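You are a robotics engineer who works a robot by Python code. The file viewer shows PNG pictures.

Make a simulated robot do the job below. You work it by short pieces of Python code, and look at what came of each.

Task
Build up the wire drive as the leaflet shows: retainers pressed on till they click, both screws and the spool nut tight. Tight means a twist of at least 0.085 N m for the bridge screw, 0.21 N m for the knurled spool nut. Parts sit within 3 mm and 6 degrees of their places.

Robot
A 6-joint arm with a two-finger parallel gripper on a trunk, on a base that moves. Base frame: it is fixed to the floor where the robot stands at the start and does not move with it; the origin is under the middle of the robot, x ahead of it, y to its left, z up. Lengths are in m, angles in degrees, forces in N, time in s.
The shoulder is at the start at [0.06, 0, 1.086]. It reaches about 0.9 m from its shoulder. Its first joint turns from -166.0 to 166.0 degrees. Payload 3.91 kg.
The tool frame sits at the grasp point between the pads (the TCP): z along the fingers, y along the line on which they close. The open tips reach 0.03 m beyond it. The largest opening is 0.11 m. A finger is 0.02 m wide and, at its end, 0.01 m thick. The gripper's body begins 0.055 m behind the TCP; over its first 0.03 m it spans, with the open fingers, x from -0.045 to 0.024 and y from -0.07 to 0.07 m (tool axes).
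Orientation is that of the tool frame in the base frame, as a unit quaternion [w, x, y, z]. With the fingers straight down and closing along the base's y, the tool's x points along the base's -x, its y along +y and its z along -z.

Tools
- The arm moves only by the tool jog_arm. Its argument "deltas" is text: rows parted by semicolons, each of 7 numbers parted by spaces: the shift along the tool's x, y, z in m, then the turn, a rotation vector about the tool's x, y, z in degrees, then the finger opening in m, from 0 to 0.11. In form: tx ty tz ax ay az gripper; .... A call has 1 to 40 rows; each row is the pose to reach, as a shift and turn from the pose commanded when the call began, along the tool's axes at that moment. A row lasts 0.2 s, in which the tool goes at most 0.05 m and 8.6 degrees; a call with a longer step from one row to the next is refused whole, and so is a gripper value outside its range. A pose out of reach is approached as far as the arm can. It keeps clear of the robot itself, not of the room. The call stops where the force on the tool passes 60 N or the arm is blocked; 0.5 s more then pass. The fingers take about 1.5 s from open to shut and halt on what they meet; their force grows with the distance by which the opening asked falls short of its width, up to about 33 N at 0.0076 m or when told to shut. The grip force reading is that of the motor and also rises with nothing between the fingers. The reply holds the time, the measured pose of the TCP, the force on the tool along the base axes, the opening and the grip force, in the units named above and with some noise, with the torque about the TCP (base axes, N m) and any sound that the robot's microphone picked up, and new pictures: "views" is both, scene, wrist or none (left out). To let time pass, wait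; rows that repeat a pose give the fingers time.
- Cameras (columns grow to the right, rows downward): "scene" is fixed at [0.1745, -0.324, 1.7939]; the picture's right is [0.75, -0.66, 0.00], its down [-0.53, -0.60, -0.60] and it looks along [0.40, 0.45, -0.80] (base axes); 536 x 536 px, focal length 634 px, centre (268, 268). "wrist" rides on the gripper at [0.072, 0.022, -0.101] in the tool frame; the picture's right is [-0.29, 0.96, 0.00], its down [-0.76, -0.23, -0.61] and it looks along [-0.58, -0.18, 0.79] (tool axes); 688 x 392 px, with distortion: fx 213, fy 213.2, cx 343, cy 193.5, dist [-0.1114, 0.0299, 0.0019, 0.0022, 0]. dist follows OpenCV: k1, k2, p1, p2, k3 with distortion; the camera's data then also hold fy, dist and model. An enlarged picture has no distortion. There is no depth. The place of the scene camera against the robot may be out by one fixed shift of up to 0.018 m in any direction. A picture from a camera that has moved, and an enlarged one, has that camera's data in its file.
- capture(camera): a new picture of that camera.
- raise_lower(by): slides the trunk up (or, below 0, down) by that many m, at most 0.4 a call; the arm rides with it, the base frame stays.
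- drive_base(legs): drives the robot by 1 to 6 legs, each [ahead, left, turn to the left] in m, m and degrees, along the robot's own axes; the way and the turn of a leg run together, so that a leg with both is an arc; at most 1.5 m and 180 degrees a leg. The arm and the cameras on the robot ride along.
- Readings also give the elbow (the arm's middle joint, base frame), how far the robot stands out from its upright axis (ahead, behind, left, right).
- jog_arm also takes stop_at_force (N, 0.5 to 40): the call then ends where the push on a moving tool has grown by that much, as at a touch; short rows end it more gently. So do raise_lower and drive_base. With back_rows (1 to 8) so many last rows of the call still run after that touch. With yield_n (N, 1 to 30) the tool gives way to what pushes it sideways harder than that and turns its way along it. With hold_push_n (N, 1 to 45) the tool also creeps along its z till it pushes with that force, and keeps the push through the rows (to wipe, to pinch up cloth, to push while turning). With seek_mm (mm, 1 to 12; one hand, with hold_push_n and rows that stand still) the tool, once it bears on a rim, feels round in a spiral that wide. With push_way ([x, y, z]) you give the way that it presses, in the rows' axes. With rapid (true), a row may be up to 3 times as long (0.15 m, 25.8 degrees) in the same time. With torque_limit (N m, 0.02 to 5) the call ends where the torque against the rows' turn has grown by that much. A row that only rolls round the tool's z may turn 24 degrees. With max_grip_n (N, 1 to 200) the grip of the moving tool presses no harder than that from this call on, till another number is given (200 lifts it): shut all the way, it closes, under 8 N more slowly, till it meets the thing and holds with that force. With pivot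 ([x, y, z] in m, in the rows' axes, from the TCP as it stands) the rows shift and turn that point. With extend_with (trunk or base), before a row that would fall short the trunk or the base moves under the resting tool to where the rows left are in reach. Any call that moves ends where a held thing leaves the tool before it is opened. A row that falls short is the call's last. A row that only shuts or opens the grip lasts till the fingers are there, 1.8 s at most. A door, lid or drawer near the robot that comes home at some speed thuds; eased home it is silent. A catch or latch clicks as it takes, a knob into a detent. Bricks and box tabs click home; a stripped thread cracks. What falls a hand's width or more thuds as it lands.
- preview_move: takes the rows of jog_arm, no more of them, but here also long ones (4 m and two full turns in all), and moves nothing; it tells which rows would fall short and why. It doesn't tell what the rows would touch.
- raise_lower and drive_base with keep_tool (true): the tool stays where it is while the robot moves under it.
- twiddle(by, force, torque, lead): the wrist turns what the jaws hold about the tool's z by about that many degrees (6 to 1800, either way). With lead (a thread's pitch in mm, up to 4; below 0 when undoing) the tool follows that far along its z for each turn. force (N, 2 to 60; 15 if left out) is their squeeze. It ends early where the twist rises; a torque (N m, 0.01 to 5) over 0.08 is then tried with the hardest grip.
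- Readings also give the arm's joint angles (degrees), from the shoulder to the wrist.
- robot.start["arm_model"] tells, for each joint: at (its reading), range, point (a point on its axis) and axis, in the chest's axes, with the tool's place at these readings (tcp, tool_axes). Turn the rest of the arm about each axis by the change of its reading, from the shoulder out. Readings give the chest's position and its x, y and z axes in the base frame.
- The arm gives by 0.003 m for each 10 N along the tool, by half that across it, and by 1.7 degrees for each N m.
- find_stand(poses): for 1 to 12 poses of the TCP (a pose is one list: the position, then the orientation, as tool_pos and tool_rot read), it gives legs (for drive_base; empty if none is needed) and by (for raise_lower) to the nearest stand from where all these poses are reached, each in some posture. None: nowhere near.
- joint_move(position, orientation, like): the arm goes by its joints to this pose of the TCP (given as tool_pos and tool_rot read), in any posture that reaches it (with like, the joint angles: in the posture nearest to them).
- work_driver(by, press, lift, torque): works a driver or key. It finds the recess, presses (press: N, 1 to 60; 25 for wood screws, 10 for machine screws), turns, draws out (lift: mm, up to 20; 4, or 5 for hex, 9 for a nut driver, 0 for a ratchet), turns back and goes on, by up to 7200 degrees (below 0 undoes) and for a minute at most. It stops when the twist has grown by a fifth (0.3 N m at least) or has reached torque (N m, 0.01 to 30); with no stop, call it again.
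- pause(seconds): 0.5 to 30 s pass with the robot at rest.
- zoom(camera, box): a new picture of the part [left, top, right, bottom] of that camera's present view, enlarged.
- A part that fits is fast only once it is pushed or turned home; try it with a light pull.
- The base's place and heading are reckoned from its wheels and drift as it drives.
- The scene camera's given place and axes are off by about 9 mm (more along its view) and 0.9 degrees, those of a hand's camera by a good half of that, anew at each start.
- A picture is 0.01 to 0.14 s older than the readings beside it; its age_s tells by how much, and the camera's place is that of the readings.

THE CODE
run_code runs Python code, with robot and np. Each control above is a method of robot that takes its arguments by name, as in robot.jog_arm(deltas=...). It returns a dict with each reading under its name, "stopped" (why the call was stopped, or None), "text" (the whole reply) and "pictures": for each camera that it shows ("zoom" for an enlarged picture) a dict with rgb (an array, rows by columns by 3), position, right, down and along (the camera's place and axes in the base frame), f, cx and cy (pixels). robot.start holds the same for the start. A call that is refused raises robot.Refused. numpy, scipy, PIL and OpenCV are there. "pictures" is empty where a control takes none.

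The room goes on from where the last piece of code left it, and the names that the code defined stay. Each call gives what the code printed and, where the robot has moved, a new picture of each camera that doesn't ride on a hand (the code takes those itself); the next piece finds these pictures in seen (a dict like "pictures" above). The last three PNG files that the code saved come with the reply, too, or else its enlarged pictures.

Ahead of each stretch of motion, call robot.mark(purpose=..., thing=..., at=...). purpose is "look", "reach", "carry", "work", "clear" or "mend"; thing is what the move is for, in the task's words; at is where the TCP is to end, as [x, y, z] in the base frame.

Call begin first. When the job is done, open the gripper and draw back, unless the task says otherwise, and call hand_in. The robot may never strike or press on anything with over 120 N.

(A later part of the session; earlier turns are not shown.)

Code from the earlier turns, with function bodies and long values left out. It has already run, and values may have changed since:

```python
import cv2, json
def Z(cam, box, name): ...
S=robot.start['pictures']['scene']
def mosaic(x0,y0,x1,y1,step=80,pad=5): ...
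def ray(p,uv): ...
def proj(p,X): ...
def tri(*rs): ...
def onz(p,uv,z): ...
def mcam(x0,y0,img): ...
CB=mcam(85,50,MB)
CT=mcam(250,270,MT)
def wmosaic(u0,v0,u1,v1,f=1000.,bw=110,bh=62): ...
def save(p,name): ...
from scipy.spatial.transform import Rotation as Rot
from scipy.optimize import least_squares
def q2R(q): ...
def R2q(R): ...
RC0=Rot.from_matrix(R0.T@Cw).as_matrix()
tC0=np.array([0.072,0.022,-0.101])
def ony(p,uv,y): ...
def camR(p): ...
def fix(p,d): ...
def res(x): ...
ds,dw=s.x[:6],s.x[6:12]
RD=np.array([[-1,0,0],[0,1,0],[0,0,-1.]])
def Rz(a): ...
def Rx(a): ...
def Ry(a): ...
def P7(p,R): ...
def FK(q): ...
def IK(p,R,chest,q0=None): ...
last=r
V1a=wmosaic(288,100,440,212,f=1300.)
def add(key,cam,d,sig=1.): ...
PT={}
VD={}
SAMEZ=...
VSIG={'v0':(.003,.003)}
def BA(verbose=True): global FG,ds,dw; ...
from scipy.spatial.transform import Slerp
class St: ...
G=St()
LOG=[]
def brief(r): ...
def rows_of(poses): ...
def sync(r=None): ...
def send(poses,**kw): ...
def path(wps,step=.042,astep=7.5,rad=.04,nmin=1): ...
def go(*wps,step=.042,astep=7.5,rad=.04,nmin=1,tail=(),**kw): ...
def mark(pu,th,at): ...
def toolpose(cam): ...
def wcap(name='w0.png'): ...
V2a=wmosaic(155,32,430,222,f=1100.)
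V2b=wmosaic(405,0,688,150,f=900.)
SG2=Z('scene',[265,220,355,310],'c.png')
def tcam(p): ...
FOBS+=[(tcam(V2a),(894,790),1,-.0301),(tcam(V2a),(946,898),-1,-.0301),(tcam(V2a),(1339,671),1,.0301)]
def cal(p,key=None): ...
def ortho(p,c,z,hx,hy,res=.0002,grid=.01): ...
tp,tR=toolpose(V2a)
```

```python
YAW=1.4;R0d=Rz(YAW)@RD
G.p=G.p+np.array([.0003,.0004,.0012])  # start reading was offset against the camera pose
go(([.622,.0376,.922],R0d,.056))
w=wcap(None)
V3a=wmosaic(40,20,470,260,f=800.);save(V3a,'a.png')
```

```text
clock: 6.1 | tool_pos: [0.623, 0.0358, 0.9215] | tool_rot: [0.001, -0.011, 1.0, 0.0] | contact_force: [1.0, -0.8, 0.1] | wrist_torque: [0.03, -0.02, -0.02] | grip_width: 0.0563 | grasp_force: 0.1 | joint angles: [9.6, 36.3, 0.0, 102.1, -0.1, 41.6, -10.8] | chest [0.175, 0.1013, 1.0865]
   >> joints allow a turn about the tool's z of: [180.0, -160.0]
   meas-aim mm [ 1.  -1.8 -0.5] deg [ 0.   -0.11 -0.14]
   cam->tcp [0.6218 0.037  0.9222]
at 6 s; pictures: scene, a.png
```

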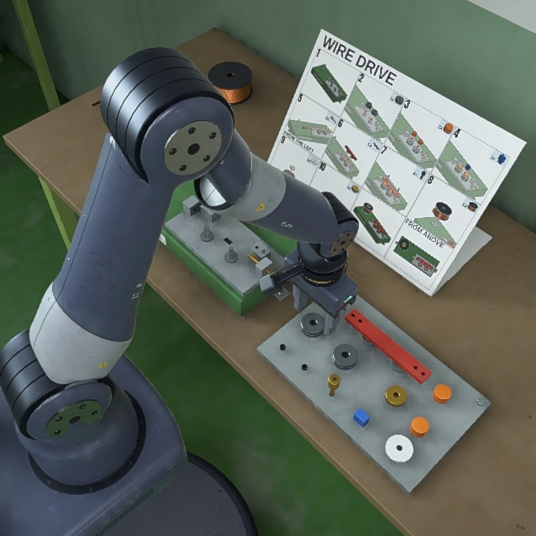

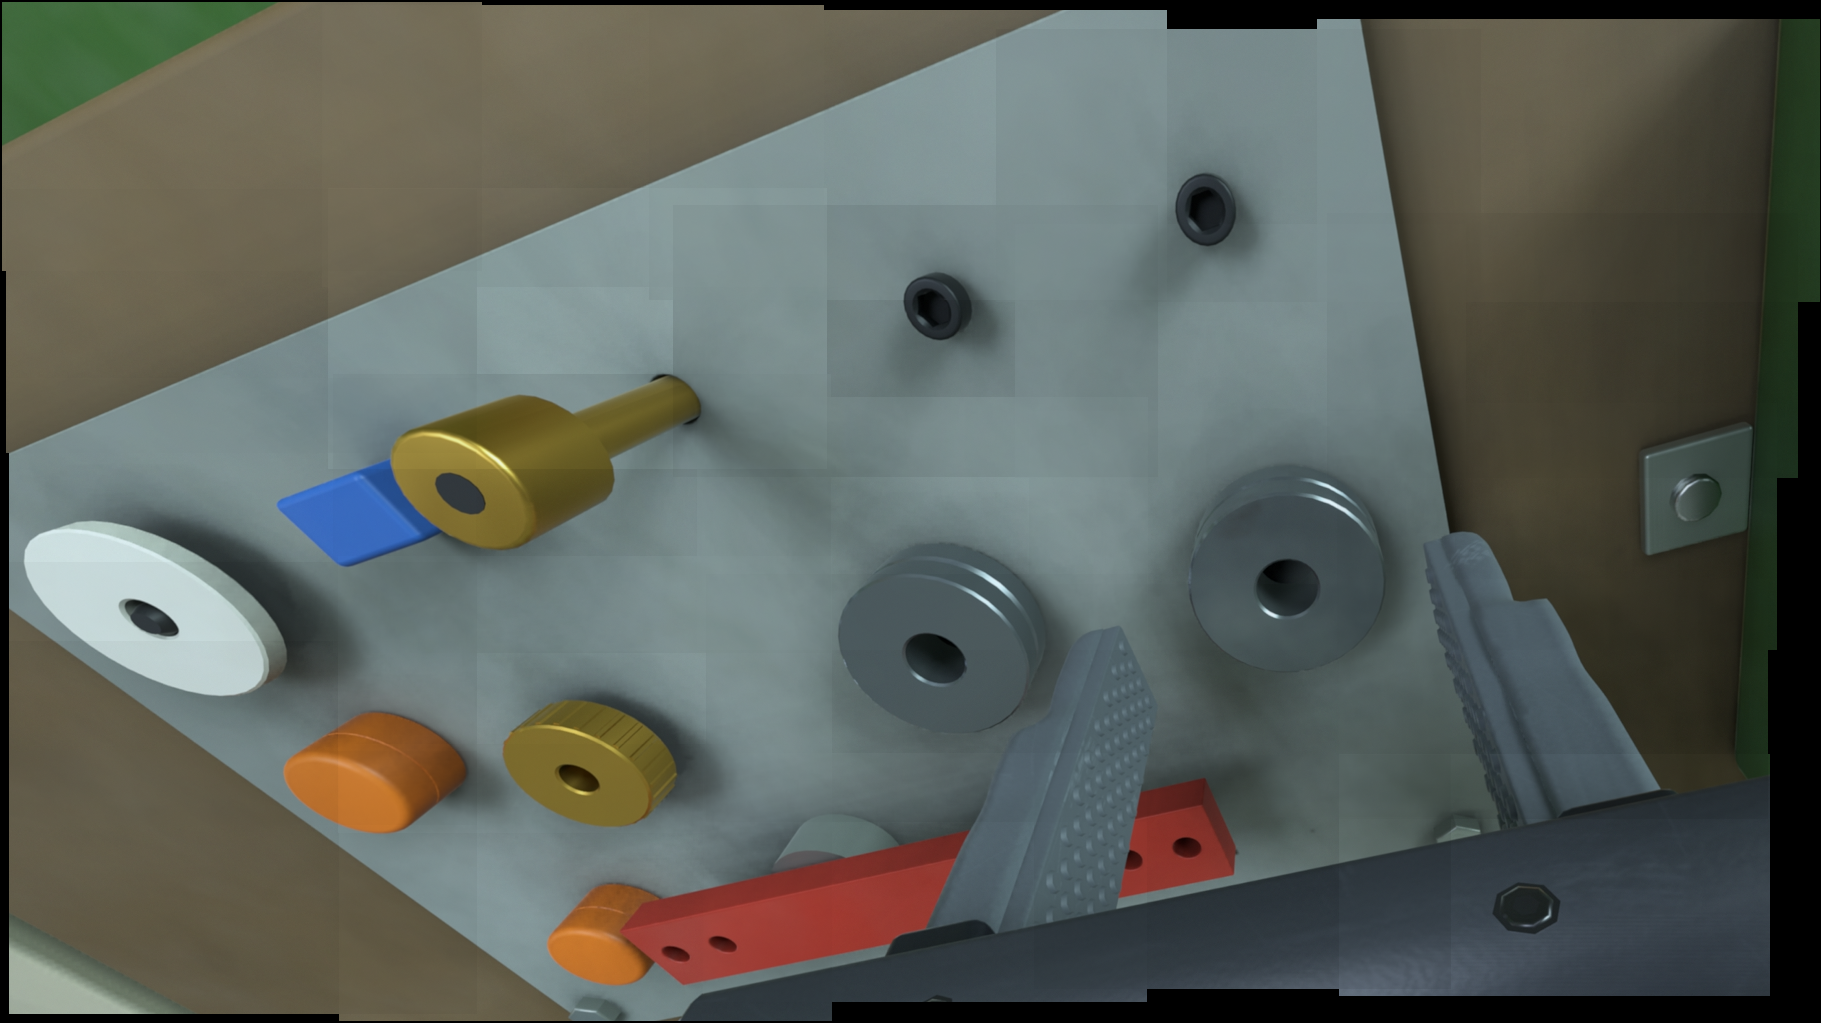

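```python
add('v3',V3a,dict(washer=(148.5,618),nut=(577,778),inlet=(460.5,493.5),roll2=(934.5,659),roll1=(1287.5,588.5),screw1=(1205.5,209.5),screw2=(932.5,308),br1=(1186.5,847),br3=(722.5,944),br4=(675.5,954)),1.2)
FOBS+=[(tcam(V3a),(1119,626),1,-.02815),(tcam(V3a),(1157,706),-1,-.02815),(tcam(V3a),(1423,544),1,.02815)]
VSIG.update(v1=(.0005,.0004),v2=(.0005,.0004),v3=(.0005,.0004))
BA()
def sync(r=None):
    G.p,G.R=toolpose(robot.capture(camera='wrist')['pictures']['wrist'])
def now(): return toolpose(robot.capture(camera='wrist')['pictures']['wrist'])
def send(poses,**kw):
    r=robot.jog_arm(deltas=rows_of(poses),**kw);G.last=r
    G.g=poses[-1][2];p,R=now();G.mp,G.mR=p,R
    if r['stopped'] or any(k in kw for k in('hold_push_n','yield_n')): G.p,G.R=p,R
    else: G.p=np.array(poses[-1][0],float);G.R=poses[-1][1]
    LOG.append((G.p.copy(),p,r));brief(r)
    if r['stopped']:print('   STOPPED:',r['stopped'])
    print('   at',p,'-aim mm',((p-poses[-1][0])*1000).round(1),'deg',Rot.from_matrix(R@poses[-1][1].T).as_rotvec(degrees=True).round(2))
    return r
print(Rot.from_matrix(now()[1]@R0d.T).as_rotvec(degrees=True))
```

```text
cost 27.039731842158005 178 ds [-0.0803  0.5438  0.1905] [0.0117 0.0023 0.0261] dw [ 0.3995  0.2055 -0.5142] [-0.0019  0.0011  0.0004] sd [0.0003 0.0007 0.0009] FG [0.0095 0.0299]
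v0 [-0.02  0.01 -0.07] [1.5 3.1 0.4]
v1 [ 0.    0.01 -0.  ] [ 0.1 -0.  -0.3]
v2 [ 0.   -0.01 -0.  ] [-0.  -0.3  0.4]
v3 [-0. -0.  0.] [-0.1  0.3 -0.1]
br1 [ 0.6756 -0.0005  0.8882] [0.6 0.4 1.2]
br2 [ 0.6759 -0.0155  0.8882] [0.6 0.5 1.2]
br3 [ 0.6782 -0.1315  0.8882] [0.7 0.5 1.2]
br4 [ 0.6785 -0.1465  0.8882] [0.7 0.6 1.2]
holeL [0.6259 0.302  0.9319] [1.  1.2 1.6]
holeR [0.6289 0.1858 0.9319] [0.8 0.8 1.6]
inA [0.5967 0.3503 0.9344] [1.  1.  1.4]
inB [0.5975 0.3307 0.9344] [0.9 1.  1.4]
inC [0.6211 0.3314 0.9344] [1.  1.  1.4]
inD [0.6206 0.3512 0.9344] [1.  1.  1.4]
inhole [0.6093 0.3309 0.9227] [1.  1.3 1.7]
inlet [ 0.5597 -0.0685  0.9119] [0.5 0.4 1.2]
nut [ 0.6264 -0.1396  0.877 ] [0.7 0.5 1.2]
plateBL [0.6537 0.3522 0.9101] [1.1 1.1 1.4]
plateBR [0.6592 0.1444 0.9101] [0.8 0.6 1.4]
plateFL [0.5539 0.3496 0.9101] [1.  1.1 1.4]
plateFR [0.5593 0.1416 0.9101] [0.6 0.6 1.4]
roll1 [0.6218 0.0382 0.8768] [0.6 0.4 1.3]
roll2 [ 0.6184 -0.0394  0.8768] [0.6 0.4 1.3]
screw1 [0.5568 0.0414 0.8693] [0.5 0.4 1.3]
screw2 [ 0.5581 -0.0085  0.8693] [0.5 0.4 1.3]
shaftL [0.5907 0.276  0.9379] [0.8 1.  1.5]
shaftR [0.5923 0.2116 0.9379] [0.7 0.8 1.5]
slot1 [0.6072 0.2515 0.9101] [0.8 0.8 1.4]
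slot2 [0.6159 0.2518 0.9101] [0.8 0.8 1.4]
slot3 [0.6163 0.235  0.9101] [0.8 0.8 1.4]
slot4 [0.6074 0.2347 0.9101] [0.8 0.8 1.4]
spool [0.9279 0.6174 0.8947] [4.1 4.7 3.3]
stud [0.6506 0.4915 0.96  ] [1.7 2.3 2. ]
tray2 [ 0.7342 -0.244   0.8609] [1.1 0.7 1.3]
tray3 [0.7256 0.0756 0.8609] [0.9 0.7 1.3]
tray4 [0.5262 0.0706 0.8609] [0.5 0.5 1.3]
traycorner [ 0.5342 -0.2488  0.8609] [0.8 0.7 1.3]
washer [ 0.5674 -0.198   0.874 ] [0.7 0.6 1.2]
[-0.1362  0.0269 -0.1018]
at 6 s; pictures: none, as the robot has not moved
```

```python
mark('reach','first drive roll',[.622,.0385,.894])
go(([.622,.0385,.894],R0d,.056),step=.025,tail=[0.0])
A=wmosaic(285,110,425,215,f=1300.);save(A,'a.png')
```

```text
clock: 7.8 | tool_pos: [0.6208, 0.0377, 0.8932] | tool_rot: [0.001, -0.011, 1.0, 0.0] | contact_force: [0.0, 0.7, 1.6] | wrist_torque: [0.05, -0.04, 0.02] | grip_width: 0.0391 | grasp_force: 33.5 | joint angles: [9.5, 40.2, 0.0, 102.6, -0.1, 37.3, -10.7] | chest [0.1751, 0.1013, 1.0865]
   >> joints allow a turn about the tool's z of: [180.0, -160.0]
   at [0.6224 0.0378 0.8938] -aim mm [ 0.4 -0.7 -0.2] deg [ 0.01  0.12 -0.09]
at 8 s; pictures: scene, a.png
```

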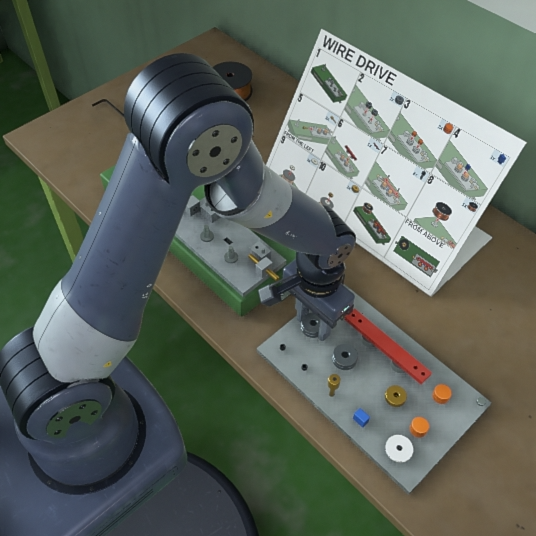

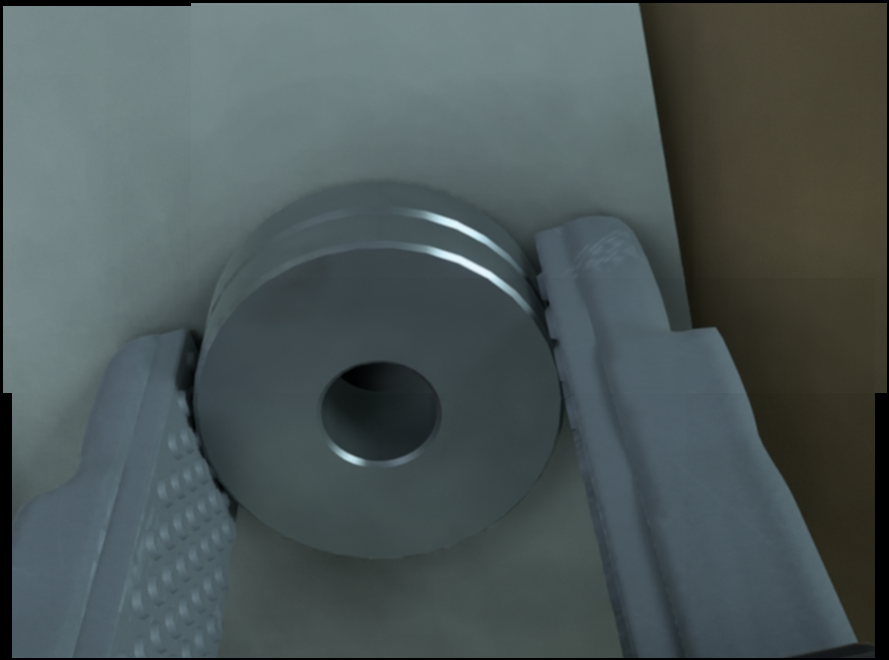

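```python
print(G.mR.T@(onz(cal(A),(380,414),.8768)-G.mp))
mark('carry','first drive roll',[.5907,.276,.947])
go(([.622,.0385,.985],),([.5907,.276,1.012],),([.5907,.276,.982],),rad=.05)
V4a=wmosaic(100,30,580,235,f=800.);save(V4a,'a.png')
SG=Z('scene',[165,170,255,260],'c.png')
```

```text
[ 0.0001 -0.0001  0.017 ]
clock: 10.3 | tool_pos: [0.5884, 0.2753, 0.9809] | tool_rot: [0.0, -0.011, 1.0, -0.001] | contact_force: [0.0, -0.9, -1.6] | wrist_torque: [-0.02, 0.02, -0.03] | grip_width: 0.0393 | grasp_force: 33.0 | joint angles: [-26.2, 29.1, 0.0, 99.5, -0.1, 51.5, 24.9] | chest [0.175, 0.1031, 1.0857]
   >> joints allow a turn about the tool's z of: [140.0, -190.0]
   at [0.59   0.2758 0.9809] -aim mm [-0.7 -0.2 -1.1] deg [-0.1   0.17 -0.17]
at 10 s; pictures: scene, c.png
```

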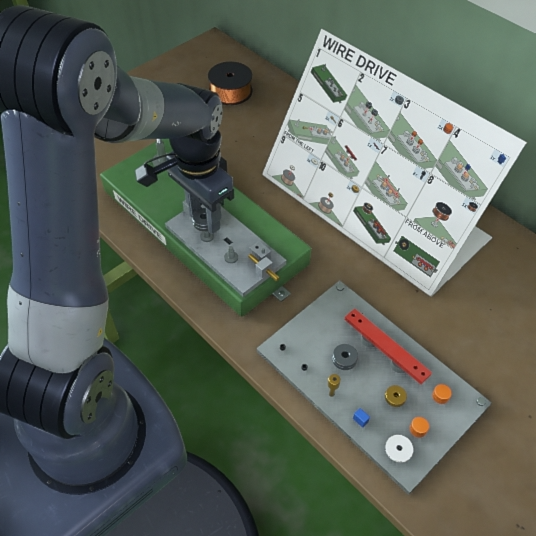

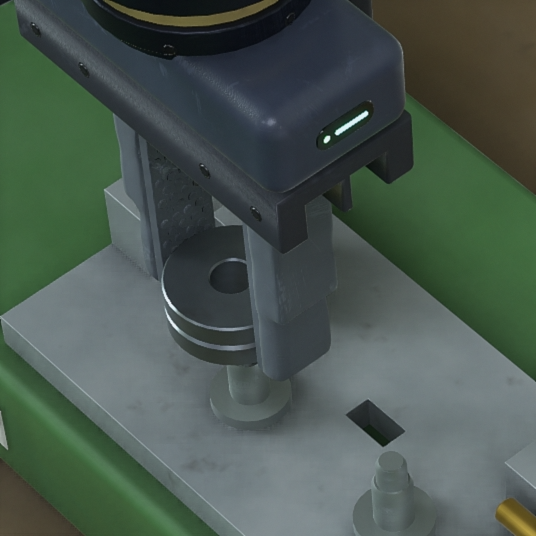

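View /workdir/runs/start0/a.png

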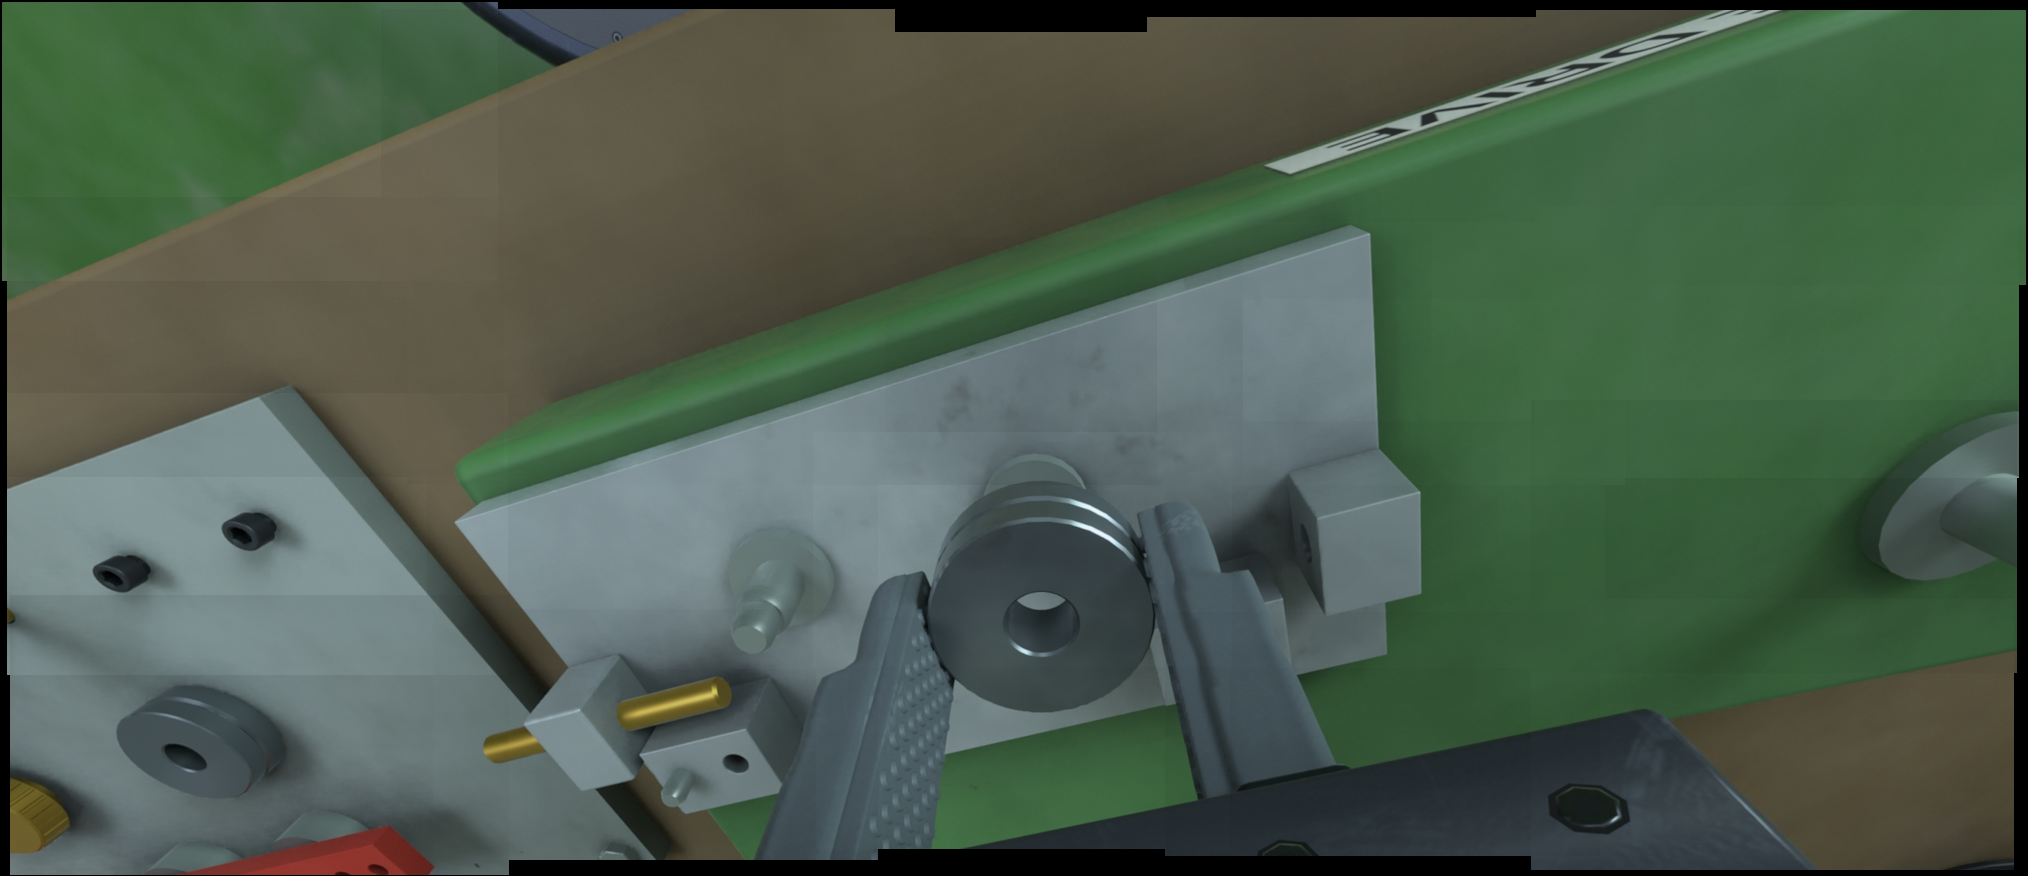

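```python
print(V4a['rgb'].shape)
k=V4a['rgb'].shape[1]/2028
d=dict(plateFL=(1370,234),plateFR=(455,522),plateBL=(1387,654),inA=(1420,492),inB=(1318,518),inC=(1326,615),inD=(1421,593),holeR=(735.5,763),shaftR=(749,639),tray4=(259,397),roll2=(184.5,757.5),screw1=(239.5,535.5),screw2=(111.5,577.5))
add('v4',V4a,{n:np.array(v)*k for n,v in d.items()},1.2);VSIG['v4']=(.0005,.0004)
BA()
TCc=cal(tcam(V4a))
print(onz(TCc,np.array((1041.5,624))*k,.017))
print(proj(cal(SG),G.mp+G.mR@[0,0,.017]))
```

```text
(876, 2028, 3)
cost 34.565915787193134 204 ds [-0.1833  0.6302  0.3211] [0.0106 0.0006 0.0262] dw [ 0.4354  0.0973 -0.4404] [-0.0016  0.0012  0.0004] sd [0.0002 0.0007 0.0009] FG [0.0094 0.0299]
v0 [-0.    0.   -0.02] [2.1 3.  0.1]
v1 [0.01 0.01 0.01] [ 0.3 -0.1 -0.3]
v2 [-0.   -0.01  0.  ] [-0.1 -0.3  0.7]
v3 [-0. -0.  0.] [-0.3  0.3  0.2]
v4 [-0.    0.   -0.02] [ 0.1 -0.  -0.6]
br1 [ 0.6757 -0.001   0.8878] [0.6 0.4 1.2]
br2 [ 0.676  -0.016   0.8878] [0.6 0.4 1.2]
br3 [ 0.678  -0.132   0.8878] [0.7 0.5 1.2]
br4 [ 0.6783 -0.147   0.8878] [0.7 0.5 1.2]
holeL [0.6264 0.301  0.9321] [0.6 0.6 1.2]
holeR [0.629  0.1851 0.9321] [0.5 0.4 1.2]
inA [0.5977 0.35   0.9341] [0.6 0.5 1.2]
inB [0.5983 0.3304 0.9341] [0.6 0.5 1.2]
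inC [0.6218 0.3309 0.9341] [0.6 0.5 1.2]
inD [0.6213 0.3506 0.9341] [0.6 0.5 1.2]
inhole [0.61   0.3303 0.9226] [0.7 1.2 1.5]
inlet [ 0.5596 -0.0687  0.9117] [0.5 0.4 1.1]
nut [ 0.6261 -0.14    0.8768] [0.6 0.5 1.2]
plateBL [0.6544 0.3514 0.91  ] [0.7 0.6 1.2]
plateBR [0.6595 0.1439 0.91  ] [0.6 0.4 1.2]
plateFL [0.555  0.3492 0.91  ] [0.6 0.5 1.2]
plateFR [0.5598 0.1414 0.9099] [0.4 0.3 1.2]
roll1 [0.622  0.0379 0.8763] [0.5 0.3 1.2]
roll2 [ 0.6185 -0.0397  0.8763] [0.5 0.4 1.2]
screw1 [0.5569 0.0413 0.8691] [0.4 0.3 1.2]
screw2 [ 0.558  -0.0087  0.8691] [0.5 0.4 1.2]
shaftL [0.5909 0.2743 0.939 ] [0.5 0.5 1.2]
shaftR [0.5923 0.2102 0.939 ] [0.5 0.4 1.2]
slot1 [0.6077 0.251  0.91  ] [0.5 0.5 1.2]
slot2 [0.6164 0.2513 0.91  ] [0.6 0.5 1.2]
slot3 [0.6168 0.2345 0.91  ] [0.5 0.4 1.2]
slot4 [0.6079 0.2342 0.91  ] [0.5 0.5 1.2]
spool [0.9281 0.6144 0.8952] [3.6 4.3 3.1]
stud [0.6514 0.49   0.9603] [1.3 2.  1.8]
tray2 [ 0.7338 -0.2448  0.8604] [1.  0.7 1.2]
tray3 [0.7259 0.075  0.8604] [0.8 0.5 1.2]
tray4 [0.5264 0.0706 0.8604] [0.5 0.4 1.2]
traycorner [ 0.5337 -0.2491  0.8604] [0.7 0.6 1.2]
washer [ 0.567  -0.1982  0.8739] [0.7 0.5 1.2]
[-0.0001 -0.0002  0.017 ]
[231.7757 276.537 ]
at 10 s; pictures: none, as the robot has not moved
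```

```python
def cor(p): return np.array(p,float)+(G.p-G.mp)   # aim that brings the measured pose to p
a=cor([.5910,.2744,.974]);b=cor([.5910,.2744,.9462])
go((a,),(b,),step=.006,rad=.003,stop_at_force=6)
SG=Z('scene',[165,180,255,270],'c.png')
```

```text
clock: 12.2 | tool_pos: [0.5906, 0.2756, 0.9467] | tool_rot: [0.0, -0.011, 1.0, -0.001] | contact_force: [0.2, -0.1, 0.9] | wrist_torque: [0.04, -0.01, -0.01] | grip_width: 0.0393 | grasp_force: 32.7 | joint angles: [-25.9, 33.2, 0.0, 100.8, -0.1, 46.0, 24.7] | chest [0.175, 0.1031, 1.0857]
   >> joints allow a turn about the tool's z of: [140.0, -190.0]
   at [0.591  0.2756 0.9476] -aim mm [-0.8  1.   0.4] deg [-0.13  0.08 -0.04]
at 12 s; pictures: scene, c.png
```

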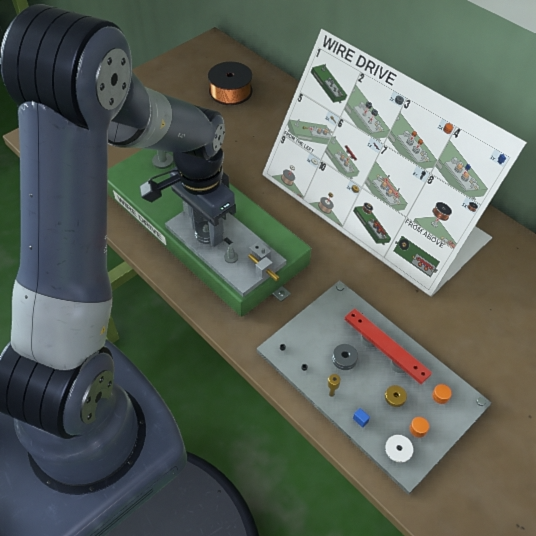

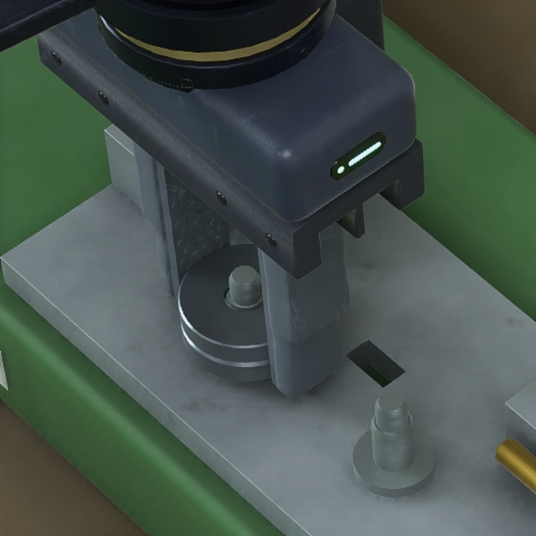

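```python
V5a=wmosaic(150,30,520,235,f=900.);save(V5a,'a.png')
print(V5a['rgb'].shape)
for n in ('plateFL','plateFR','plateBL','inA','inB','inC','inD','holeR','shaftR','shaftL'):print(n,proj(cal(V5a),PT[n]).round(1))
for g,p,r in LOG[1:]:
    print(g,p,r['tool_pos'],FK(r['joint angles'])[0]+r['chest position'],FK(r['joint angles'])[0]+[.175,.103,1.086])
```

```text
(979, 1787, 3)
plateFL [1400.3  287. ]
plateFR [169.  660.8]
plateBL [1393.9  825. ]
inA [1463.9  639.8]
inB [1321.9  673.7]
inC [1327.1  795.6]
inD [1456.6  768.1]
holeR [546.1 969.6]
shaftR [553.4 826.3]
shaftL [938.8 733.6]
Traceback (most recent call last):
  File "code23", line 4, in <module>
    for g,p,r in LOG[1:]:
        ^^^^^
ValueError: not enough values to unpack (expected 3, got 2)
at 12 s; pictures: a.png
```

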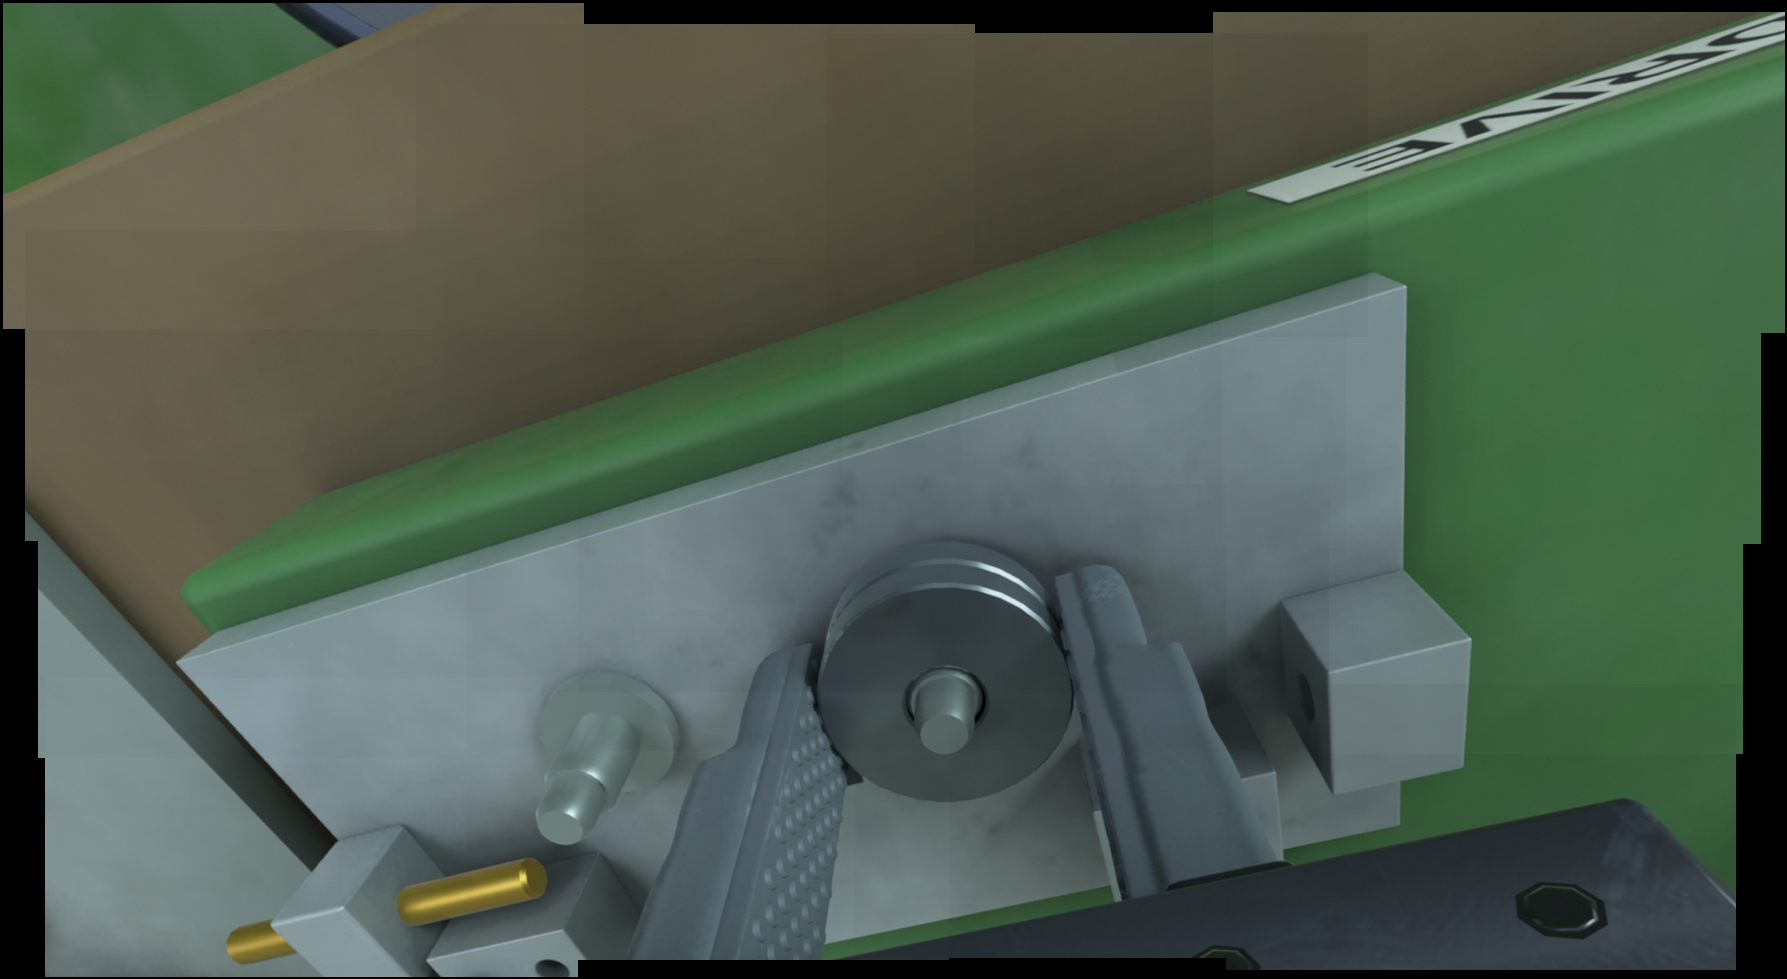

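```python
add('v5',V5a,dict(plateFL=(1407,286),plateFR=(177,661.5),plateBL=(1399.5,824.5),inA=(1471,639),inB=(1329,673),inC=(1334,795),inD=(1463,767),shaftR=(560,827),shaftL=(944,734)),1.2)
for k in('v1','v2','v3','v4','v5'):VSIG[k]=(.001,.0007)
BA(['shaftL','shaftR','roll2','holeL','holeR','tray4','plateFL'])
def truetool(cam,key):
    c=cal(cam,key);T=cal(tcam(cam));R=camR(c)@camR(T).T;return c['position']-R@T['position'],R
for cam,key,aim in[(V2a,'v2',[.5953,.0304,1.0612]),(V3a,'v3',[.622,.0376,.922]),(V4a,'v4',LOG[-2][0]),(V5a,'v5',LOG[-1][0])]:
    p,R=truetool(cam,key);print(key,((p-aim)*1000).round(2),Rot.from_matrix(R@R0d.T).as_rotvec(degrees=True).round(2))
mark('clear','first drive roll',[.591,.2744,1.0])
send([(G.p,G.R,.050)])
mark('reach','second drive roll',[.6187,-.0393,.894])
x,y=G.p[:2]
go(([x,y,1.025],None,.050),([.6187,-.0393,1.0],None,.054),([.6187,-.0393,.894],),rad=.045,tail=[0.0])
A=wmosaic(285,110,425,215,f=1300.);save(A,'a.png')
```

```text
cost 32.40068285754455 222 ds [-0.1522  0.6447  0.3351] [0.0104 0.0011 0.0255] dw [ 0.4105  0.0842 -0.4085] [-0.0016  0.0011  0.0004] sd [0.0003 0.0007 0.0009] FG [0.0094 0.0299]
v0 [ 0.01  0.01 -0.03] [ 1.8  2.8 -0.1]
v1 [0.02 0.02 0.01] [ 0.2 -0.1 -0.5]
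v2 [-0.01 -0.01  0.  ] [-0.1 -0.3  0.7]
v3 [-0.    0.    0.01] [-0.2  0.3  0.4]
v4 [-0.    0.02 -0.05] [ 0.5 -0.  -0.7]
v5 [ 0.   -0.03  0.02] [-0.5  0.  -0. ]
holeL [0.6268 0.3014 0.9318] [0.7 0.7 1.2]
holeR [0.6294 0.1853 0.9318] [0.6 0.4 1.2]
plateFL [0.5552 0.3497 0.9095] [0.6 0.6 1.2]
roll2 [ 0.6186 -0.0397  0.876 ] [0.7 0.5 1.3]
shaftL [0.5911 0.2745 0.9388] [0.6 0.5 1.2]
shaftR [0.5925 0.2105 0.9389] [0.5 0.4 1.2]
tray4 [0.5266 0.0707 0.8601] [0.5 0.4 1.3]
v2 [ 0.2  -0.16  0.26] [-0.05  0.14 -1.45]
v3 [ 0.25 -0.96  0.08] [-0.13  0.02 -0.11]
v4 [-0.99  0.43 -0.56] [-0.12  0.17 -0.12]
v5 [-0.96  0.4   0.4 ] [-0.14  0.09 -0.08]
clock: 12.8 | tool_pos: [0.5903, 0.2747, 0.9468] | tool_rot: [0.0, -0.011, 1.0, -0.001] | contact_force: [0.0, 0.4, 0.0] | wrist_torque: [-0.01, 0.01, -0.01] | grip_width: 0.0504 | grasp_force: 0.0 | joint angles: [-25.9, 33.3, 0.0, 100.8, -0.2, 46.0, 24.7] | chest [0.1751, 0.1031, 1.0857]
   >> mean force: [-0.28, 0.06, 0.29]
   >> joints allow a turn about the tool's z of: [140.0, -190.0]
   at [0.5904 0.2743 0.947 ] -aim mm [-1.4 -0.4 -0.3] deg [-0.19  0.16 -0.13]
clock: 16.3 | tool_pos: [0.6189, -0.041, 0.8926] | tool_rot: [-0.002, -0.01, 1.0, -0.002] | contact_force: [-0.2, -0.7, 1.0] | wrist_torque: [-0.02, -0.03, 0.02] | grip_width: 0.0391 | grasp_force: 33.0 | joint angles: [20.2, 41.8, 0.0, 99.1, -0.3, 39.1, -21.3] | chest [0.1762, 0.1026, 1.0872]
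   >> joints allow a turn about the tool's z of: [190.0, -150.0]
   at [ 0.6184 -0.0415  0.8942] -aim mm [-0.3 -2.2  0.2] deg [-0.2   0.08 -0.13]
at 16 s; pictures: scene, a.png
```

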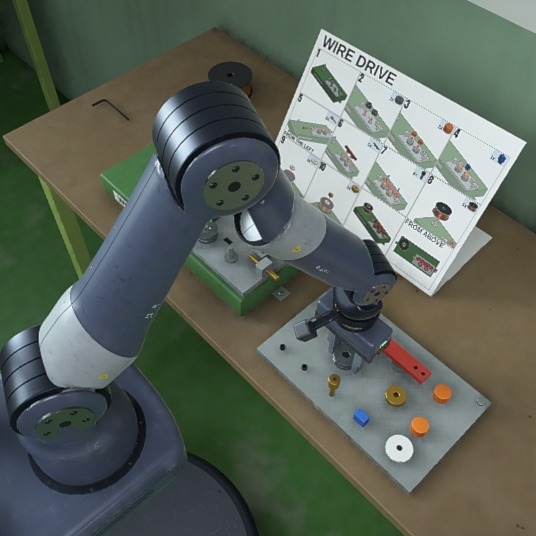

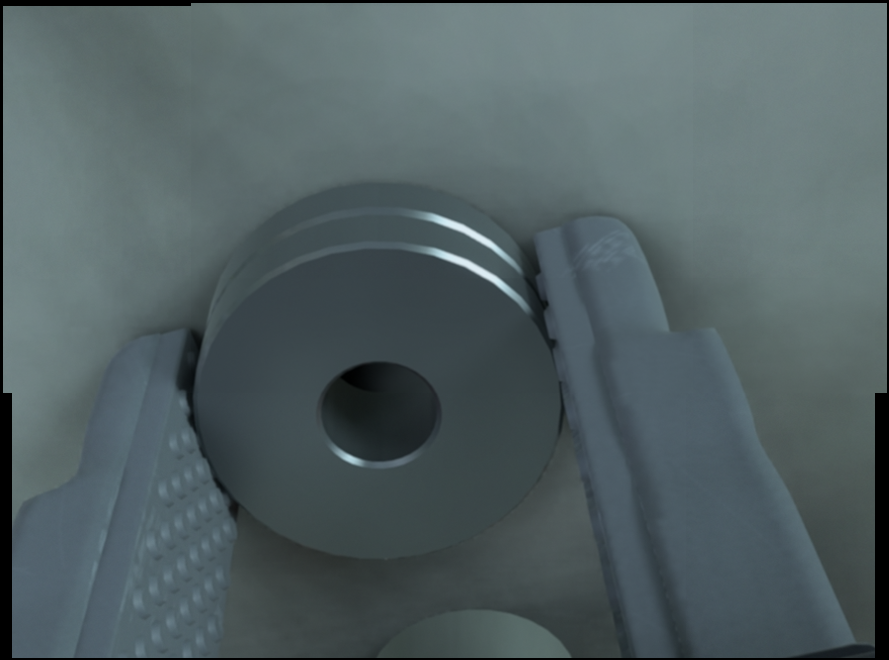

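```python
mark('carry','second drive roll',[.5925,.2104,.947])
x,y=G.p[:2]
go(([x,y,.995],),([.5933,.2104,1.015],),([.5933,.2104,.980],),rad=.05)
V6=wmosaic(150,30,600,235,f=900.)
from scipy.ndimage import map_coordinates,gaussian_filter
def seg(a,b,ds_=.002,trim=.002):
    a=PT[a] if isinstance(a,str) else np.array(a);b=PT[b] if isinstance(b,str) else np.array(b)
    L=np.linalg.norm(b-a);t=(b-a)/L;s=np.arange(trim,L-trim+1e-9,ds_);return a+s[:,None]*t,np.tile(t,(len(s),1))
def circ(c,r,n=24,ax=(0,0,1),a0=0,a1=360):
    c=PT[c] if isinstance(c,str) else np.array(c);ax=np.array(ax,float);ax/=np.linalg.norm(ax)
    e1=np.array([1.,0,0]) if abs(ax[0])<.9 else np.array([0,1.,0]);e1=e1-ax*(e1@ax);e1/=np.linalg.norm(e1);e2=np.cross(ax,e1)
    a=np.radians(np.linspace(a0,a1,n,endpoint=False))[:,None]
    return c+r*(np.cos(a)*e1+np.sin(a)*e2),-np.sin(a)*e1+np.cos(a)*e2
def cat(L): return np.vstack([l[0] for l in L]),np.vstack([l[1] for l in L])
def drive_edges():
    return cat([seg('plateFL','plateFR',.003),seg('plateFL','plateBL'),seg('plateFR','plateBR'),seg('plateBL','plateBR',.003)]+[seg(a,b,.001) for a,b in[('inA','inB'),('inB','inC'),('inC','inD'),('inD','inA')]]+[circ('holeL',.0032),circ('holeR',.0032)])
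def edgesearch(cam,img,X,T,rng,thr=1.5):
    uv=proj(cam,X);t=proj(cam,X+T*1e-4)-uv;t/=np.linalg.norm(t,axis=1)[:,None];n=np.c_[-t[:,1],t[:,0]]
    s=np.arange(-rng,rng+.01,.5);prof=0
    for o in(-2,0,2):
        q=uv[:,None]+s[None,:,None]*n[:,None]+o*t[:,None]
        prof=prof+np.stack([map_coordinates(img[...,c],[q[...,1],q[...,0]],order=1) for c in range(3)],-1)/3
    g=np.linalg.norm(np.gradient(prof,.5,axis=1),axis=2);j=g[:,1:-1].argmax(1)+1;i=np.arange(len(X))
    den=g[i,j-1]-2*g[i,j]+g[i,j+1];dj=np.clip(.5*(g[i,j-1]-g[i,j+1])/np.where(abs(den)<1e-6,-1,den),-1,1)
    ok=(g[i,j]>thr)&(j>1)&(j<len(s)-2)&(prof.sum(2).min(1)>8)&((X-cam['position'])@cam['along']>.02)
    return uv+(s[j]+dj*.5)[:,None]*n,n,ok
def pnp(V,edges=None,name='a.png',scale=.6):
    X,T=edges or drive_edges();img=gaussian_filter(V['rgb'].astype(np.float32),(1,1,0));d=np.zeros(6);c0=cal(V)
    for rng,fs in((14,3),(7,1.5),(4,.7),(3,.5)):
        m,n,ok=edgesearch(fix(c0,d),img,X,T,rng)
        for it in range(6):
            e=((proj(fix(c0,d),X)-m)*n).sum(1);wt=ok/np.sqrt(1+(e/fs)**2)
            d=least_squares(lambda d:np.r_[((proj(fix(c0,d),X)-m)*n).sum(1)*wt/2.5,d[:3]/.001,d[3:]/.002],d,x_scale=.001).x
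    e=((proj(fix(c0,d),X)-m)*n).sum(1);inl=ok&(abs(e)<1.2);c=fix(c0,d)
    Tc=cal(tcam(V));R=camR(c)@camR(Tc).T;p=c['position']-R@Tc['position']
    print('pnp inliers',inl.sum(),'/',ok.sum(),'rms',e[inl].std().round(2),'tcp',p,'-aim',((p-G.p)*1000).round(2),'rot-aim',Rot.from_matrix(R@G.R.T).as_rotvec(degrees=True).round(2),'-reading',((p-toolpose(V)[0])*1000).round(1))
    G.mp,G.mR=p,R
    if name:
        im=V['rgb'].copy()
        for q,k in zip(proj(c,X),inl):
            if k:cv2.circle(im,(int(round(q[0])),int(round(q[1]))),2,(255,0,255),-1)
        save(cv2.resize(im,None,fx=scale,fy=scale,interpolation=cv2.INTER_AREA),name)
    return c
for V,k in((V4a,'v4'),(V5a,'v5')):pnp(V,name=None);print(truetool(V,k)[0])
c6=pnp(V6)
```

```text
clock: 19.0 | tool_pos: [0.5923, 0.2108, 0.9784] | tool_rot: [0.0, -0.011, 1.0, -0.001] | contact_force: [0.1, 0.0, -1.5] | wrist_torque: [0.03, 0.03, 0.03] | grip_width: 0.039 | grasp_force: 33.6 | joint angles: [-16.8, 26.7, 0.0, 103.9, 0.0, 49.4, 15.5] | chest [0.1739, 0.1039, 1.0863]
   >> joints allow a turn about the tool's z of: [150.0, -180.0]
   at [0.592  0.2103 0.9785] -aim mm [-1.3 -0.1 -1.5] deg [-0.08  0.03 -0.12]
pnp inliers 254 / 279 rms 0.5 tcp [0.59   0.2765 0.9812] -aim [-3.29 66.15  1.19] rot-aim [-0.11  0.18 -0.16] -reading [0.1 0.8 0.3]
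[0.5897 0.2764 0.9814]
pnp inliers 209 / 245 rms 0.54 tcp [0.5911 0.2752 0.9474] -aim [ -2.23  64.8  -32.61] rot-aim [-0.13  0.1  -0.1 ] -reading [ 0.1 -0.4 -0.2]
[0.5908 0.275  0.9477]
pnp inliers 252 / 279 rms 0.55 tcp [0.5924 0.2109 0.9789] -aim [-0.94  0.54 -1.09] rot-aim [-0.08  0.04 -0.12] -reading [0.3 0.7 0.4]
at 19 s; pictures: scene, a.png
```

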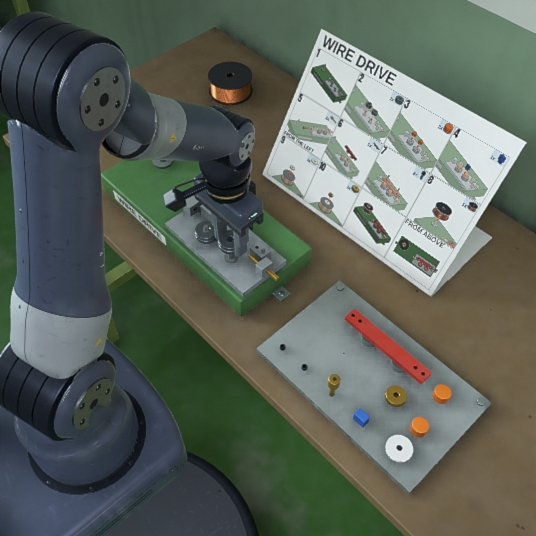

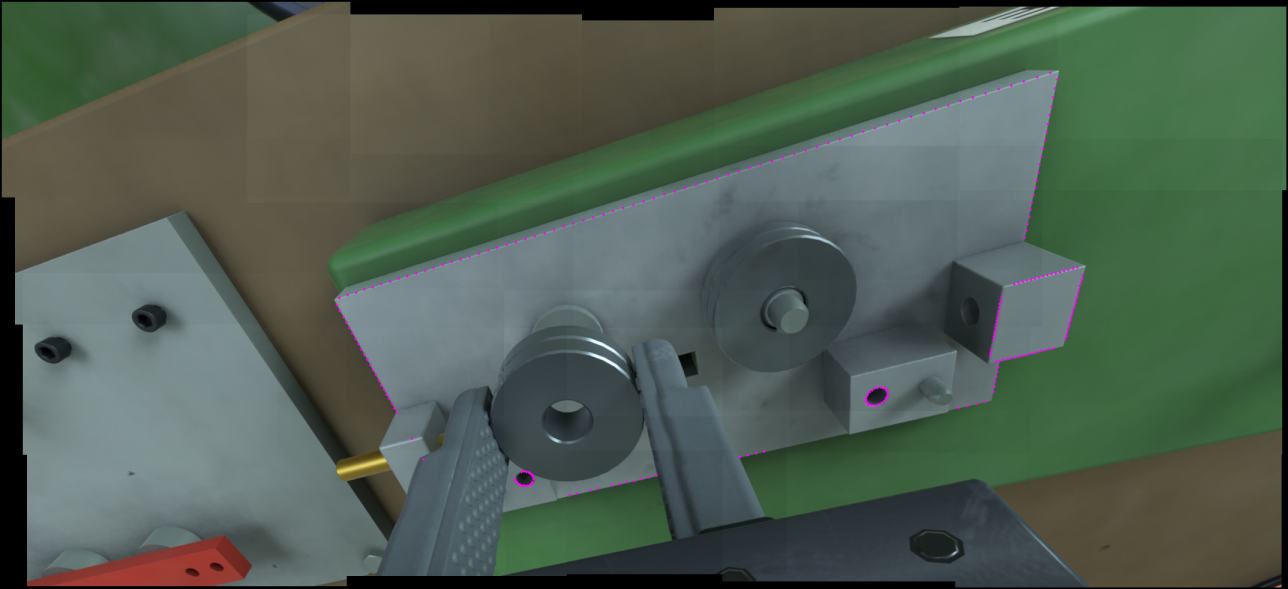

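```python
go((cor([.5925,.2107,.9460]),),step=.006,stop_at_force=6)
SG=Z('scene',[175,195,265,285],'c.png')
def silh(cam,X,maskf,rad=.035):
    uv=proj(cam,X);hsv=cv2.cvtColor(cv2.GaussianBlur(cam['rgb'],(0,0),.7),cv2.COLOR_RGB2HSV)
    m=maskf(hsv).astype(np.uint8);m=cv2.morphologyEx(m,cv2.MORPH_OPEN,np.ones((3,3),np.uint8));m=cv2.morphologyEx(m,cv2.MORPH_CLOSE,np.ones((5,5),np.uint8))
    n,l=cv2.connectedComponents(m);ys,xs=np.nonzero(l);i=np.argmin((xs-uv[0])**2+(ys-uv[1])**2)
    ys,xs=np.nonzero(l==l[ys[i],xs[i]]);return cv2.convexHull(np.c_[xs,ys].astype(np.int32))[:,0].astype(float)
DIRS=np.stack([np.cos(np.arange(48)*np.pi/24),np.sin(np.arange(48)*np.pi/24)],1)
orange=lambda h:(h[...,0]>=6)&(h[...,0]<=18)&(h[...,1]>130)
blue=lambda h:(h[...,0]>=100)&(h[...,0]<=122)&(h[...,1]>120)
brass=lambda h:(h[...,0]>=17)&(h[...,0]<=34)&(h[...,1]>100)
def cylpts(x,y,z0,z1,r,f=.002):
    L=[circ([x,y,z0],r,72)[0]]
    for a in np.radians([0,22,45,68,90]):L.append(circ([x,y,z1-f+f*np.sin(a)],r-f+f*np.cos(a),72)[0])
    return np.vstack(L)
def fitsil(cams,X,maskf,model,x0):
    sup=[(silh(c,X,maskf)@DIRS.T).max(0)+.5 for c in cams]
    s=least_squares(lambda x:np.concatenate([(proj(c,model(x))@DIRS.T).max(0)-u for c,u in zip(cams,sup)]),x0,x_scale=.001,loss='soft_l1')
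    print('  fit',s.x,'rms',np.sqrt(np.mean(s.fun**2)).round(2));return s.x
cams=[cal(CT),cal(V1a,'v1'),cal(V2a,'v2'),cal(V3a,'v3')]
RET1=fitsil(cams,[.615,-.19,.88],orange,lambda x:cylpts(*x),[.615,-.19,.86,.88,.0125])
RET2=fitsil(cams[:3],[.68,-.18,.88],orange,lambda x:cylpts(*x),[.68,-.18,.86,.88,.0125])
NUT=fitsil(cams,[.626,-.13,.876],brass,lambda x:cylpts(*x,f=.0008),[.626,-.14,.86,.876,.016])
def boxpts(x,y,z0,z1,a,b,yaw,f=.001):
    P=np.array([[sx*(a/2-f),sy*(b/2-f),z] for sx in(-1,1) for sy in(-1,1) for z in(z0+f,z1-f)])
    Sp=np.array([[np.cos(t)*np.cos(p),np.sin(t)*np.cos(p),np.sin(p)] for t in np.arange(12)*np.pi/6 for p in np.linspace(-1.57,1.57,7)])*f
    return (P[:,None]+Sp).reshape(-1,3)@Rz(yaw*1000).T+[x,y,0]
BLU=fitsil(cams[:3],[.561,-.129,.878],blue,lambda x:boxpts(*x),[.561,-.129,.86,.88,.014,.021,.0014])
```

```text
clock: 20.9 | tool_pos: [0.5925, 0.2094, 0.9471] | tool_rot: [-0.001, -0.011, 1.0, -0.001] | contact_force: [-2.1, 1.8, 0.3] | wrist_torque: [0.06, 0.07, -0.04] | grip_width: 0.039 | grasp_force: 32.2 | joint angles: [-16.7, 30.8, 0.0, 105.1, 0.1, 44.1, 15.4] | chest [0.1738, 0.1042, 1.0863]
   >> joints allow a turn about the tool's z of: [150.0, -180.0]
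   at [0.5922 0.2103 0.9474] -aim mm [-1.3  0.2  0.3] deg [0.11 0.05 0.07]
  fit [ 0.6154 -0.1968  0.861   0.8788  0.0128] rms 0.46
  fit [ 0.6831 -0.1853  0.8613  0.8789  0.0129] rms 0.61
  fit [ 0.6264 -0.1402  0.8662  0.8764  0.0161] rms 0.55
  fit [ 0.561  -0.1288  0.861   0.8803  0.0137  0.0207  0.0012] rms 0.45
at 21 s; pictures: scene, c.png
```

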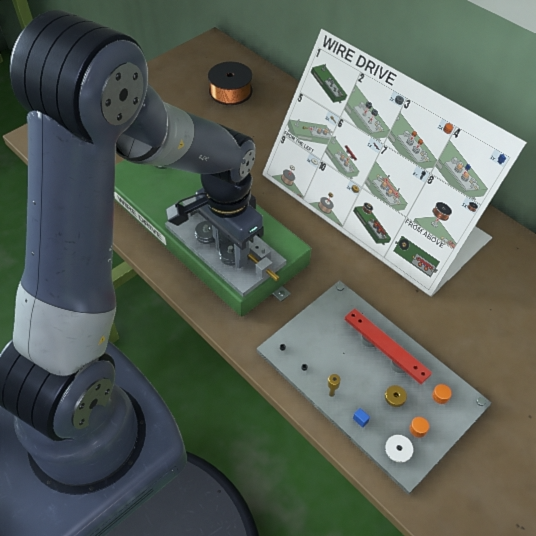

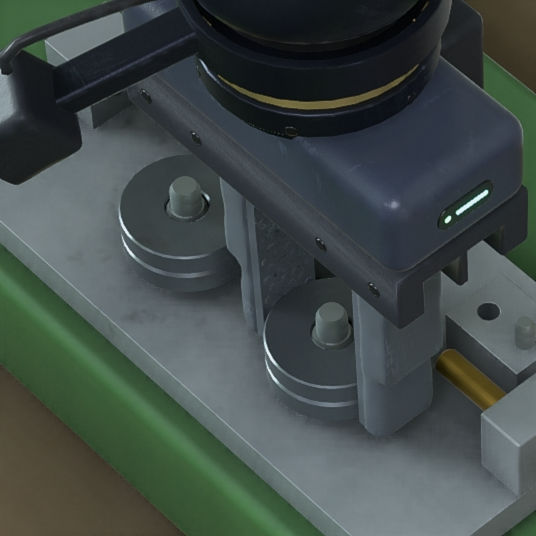

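```python
mark('clear','second drive roll',[.5925,.2104,1.0])
send([(G.p,G.R,.046)])
T=np.array([.6154,-.1955,.8958])
mark('reach','first retainer',T)
x,y=G.p[:2]
go(([x,y,1.025],None,.046),([T[0],T[1],.985],None,.04),(T,),rad=.045,tail=[0.0])
A=wmosaic(285,110,425,215,f=1300.);save(A,'a.png')
def inhand(A,maskf,model,x0,X):
    """fit a held part's outline; model in a z-up frame at the TCP (x=-tool x, y=tool y)"""
    c=cal(tcam(A));q=dict(c)
    for k in('position','right','down','along'):q[k]=RD@c[k]
    return fitsil([q],X,maskf,model,x0)
h=inhand(A,orange,lambda x:cylpts(x[0],x[1],x[2],x[2]+.018,.013),[0,0,-.035],[0,0,-.017])
```

```text
clock: 21.5 | tool_pos: [0.5926, 0.2105, 0.9453] | tool_rot: [-0.001, -0.011, 1.0, -0.001] | contact_force: [0.9, -0.4, 0.0] | wrist_torque: [0.04, 0.02, -0.01] | grip_width: 0.0459 | grasp_force: 0.1 | joint angles: [-16.8, 31.0, 0.0, 104.9, 0.0, 44.1, 15.4] | chest [0.174, 0.1039, 1.0863]
   >> mean force: [-0.72, 1.11, 0.2]
   >> joints allow a turn about the tool's z of: [150.0, -180.0]
   at [0.5939 0.2105 0.9475] -aim mm [0.5 0.4 0.4] deg [ 0.11  0.14 -0.11]
clock: 25.4 | tool_pos: [0.6164, -0.1971, 0.8931] | tool_rot: [-0.001, -0.011, 1.0, -0.001] | contact_force: [-0.5, -0.2, 1.4] | wrist_torque: [-0.03, -0.02, 0.0] | grip_width: 0.0252 | grasp_force: 33.2 | joint angles: [38.2, 49.1, 0.0, 83.2, 0.0, 47.8, -39.5] | chest [0.1762, 0.1022, 1.0866]
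   >> joints allow a turn about the tool's z of: [210.0, -130.0]
   at [ 0.6149 -0.1975  0.8945] -aim mm [-0.5 -2.  -1.3] deg [ 0.04  0.08 -0.16]
  fit [ 0.0005 -0.0008 -0.0356] rms 2.01
at 25 s; pictures: scene, a.png
```

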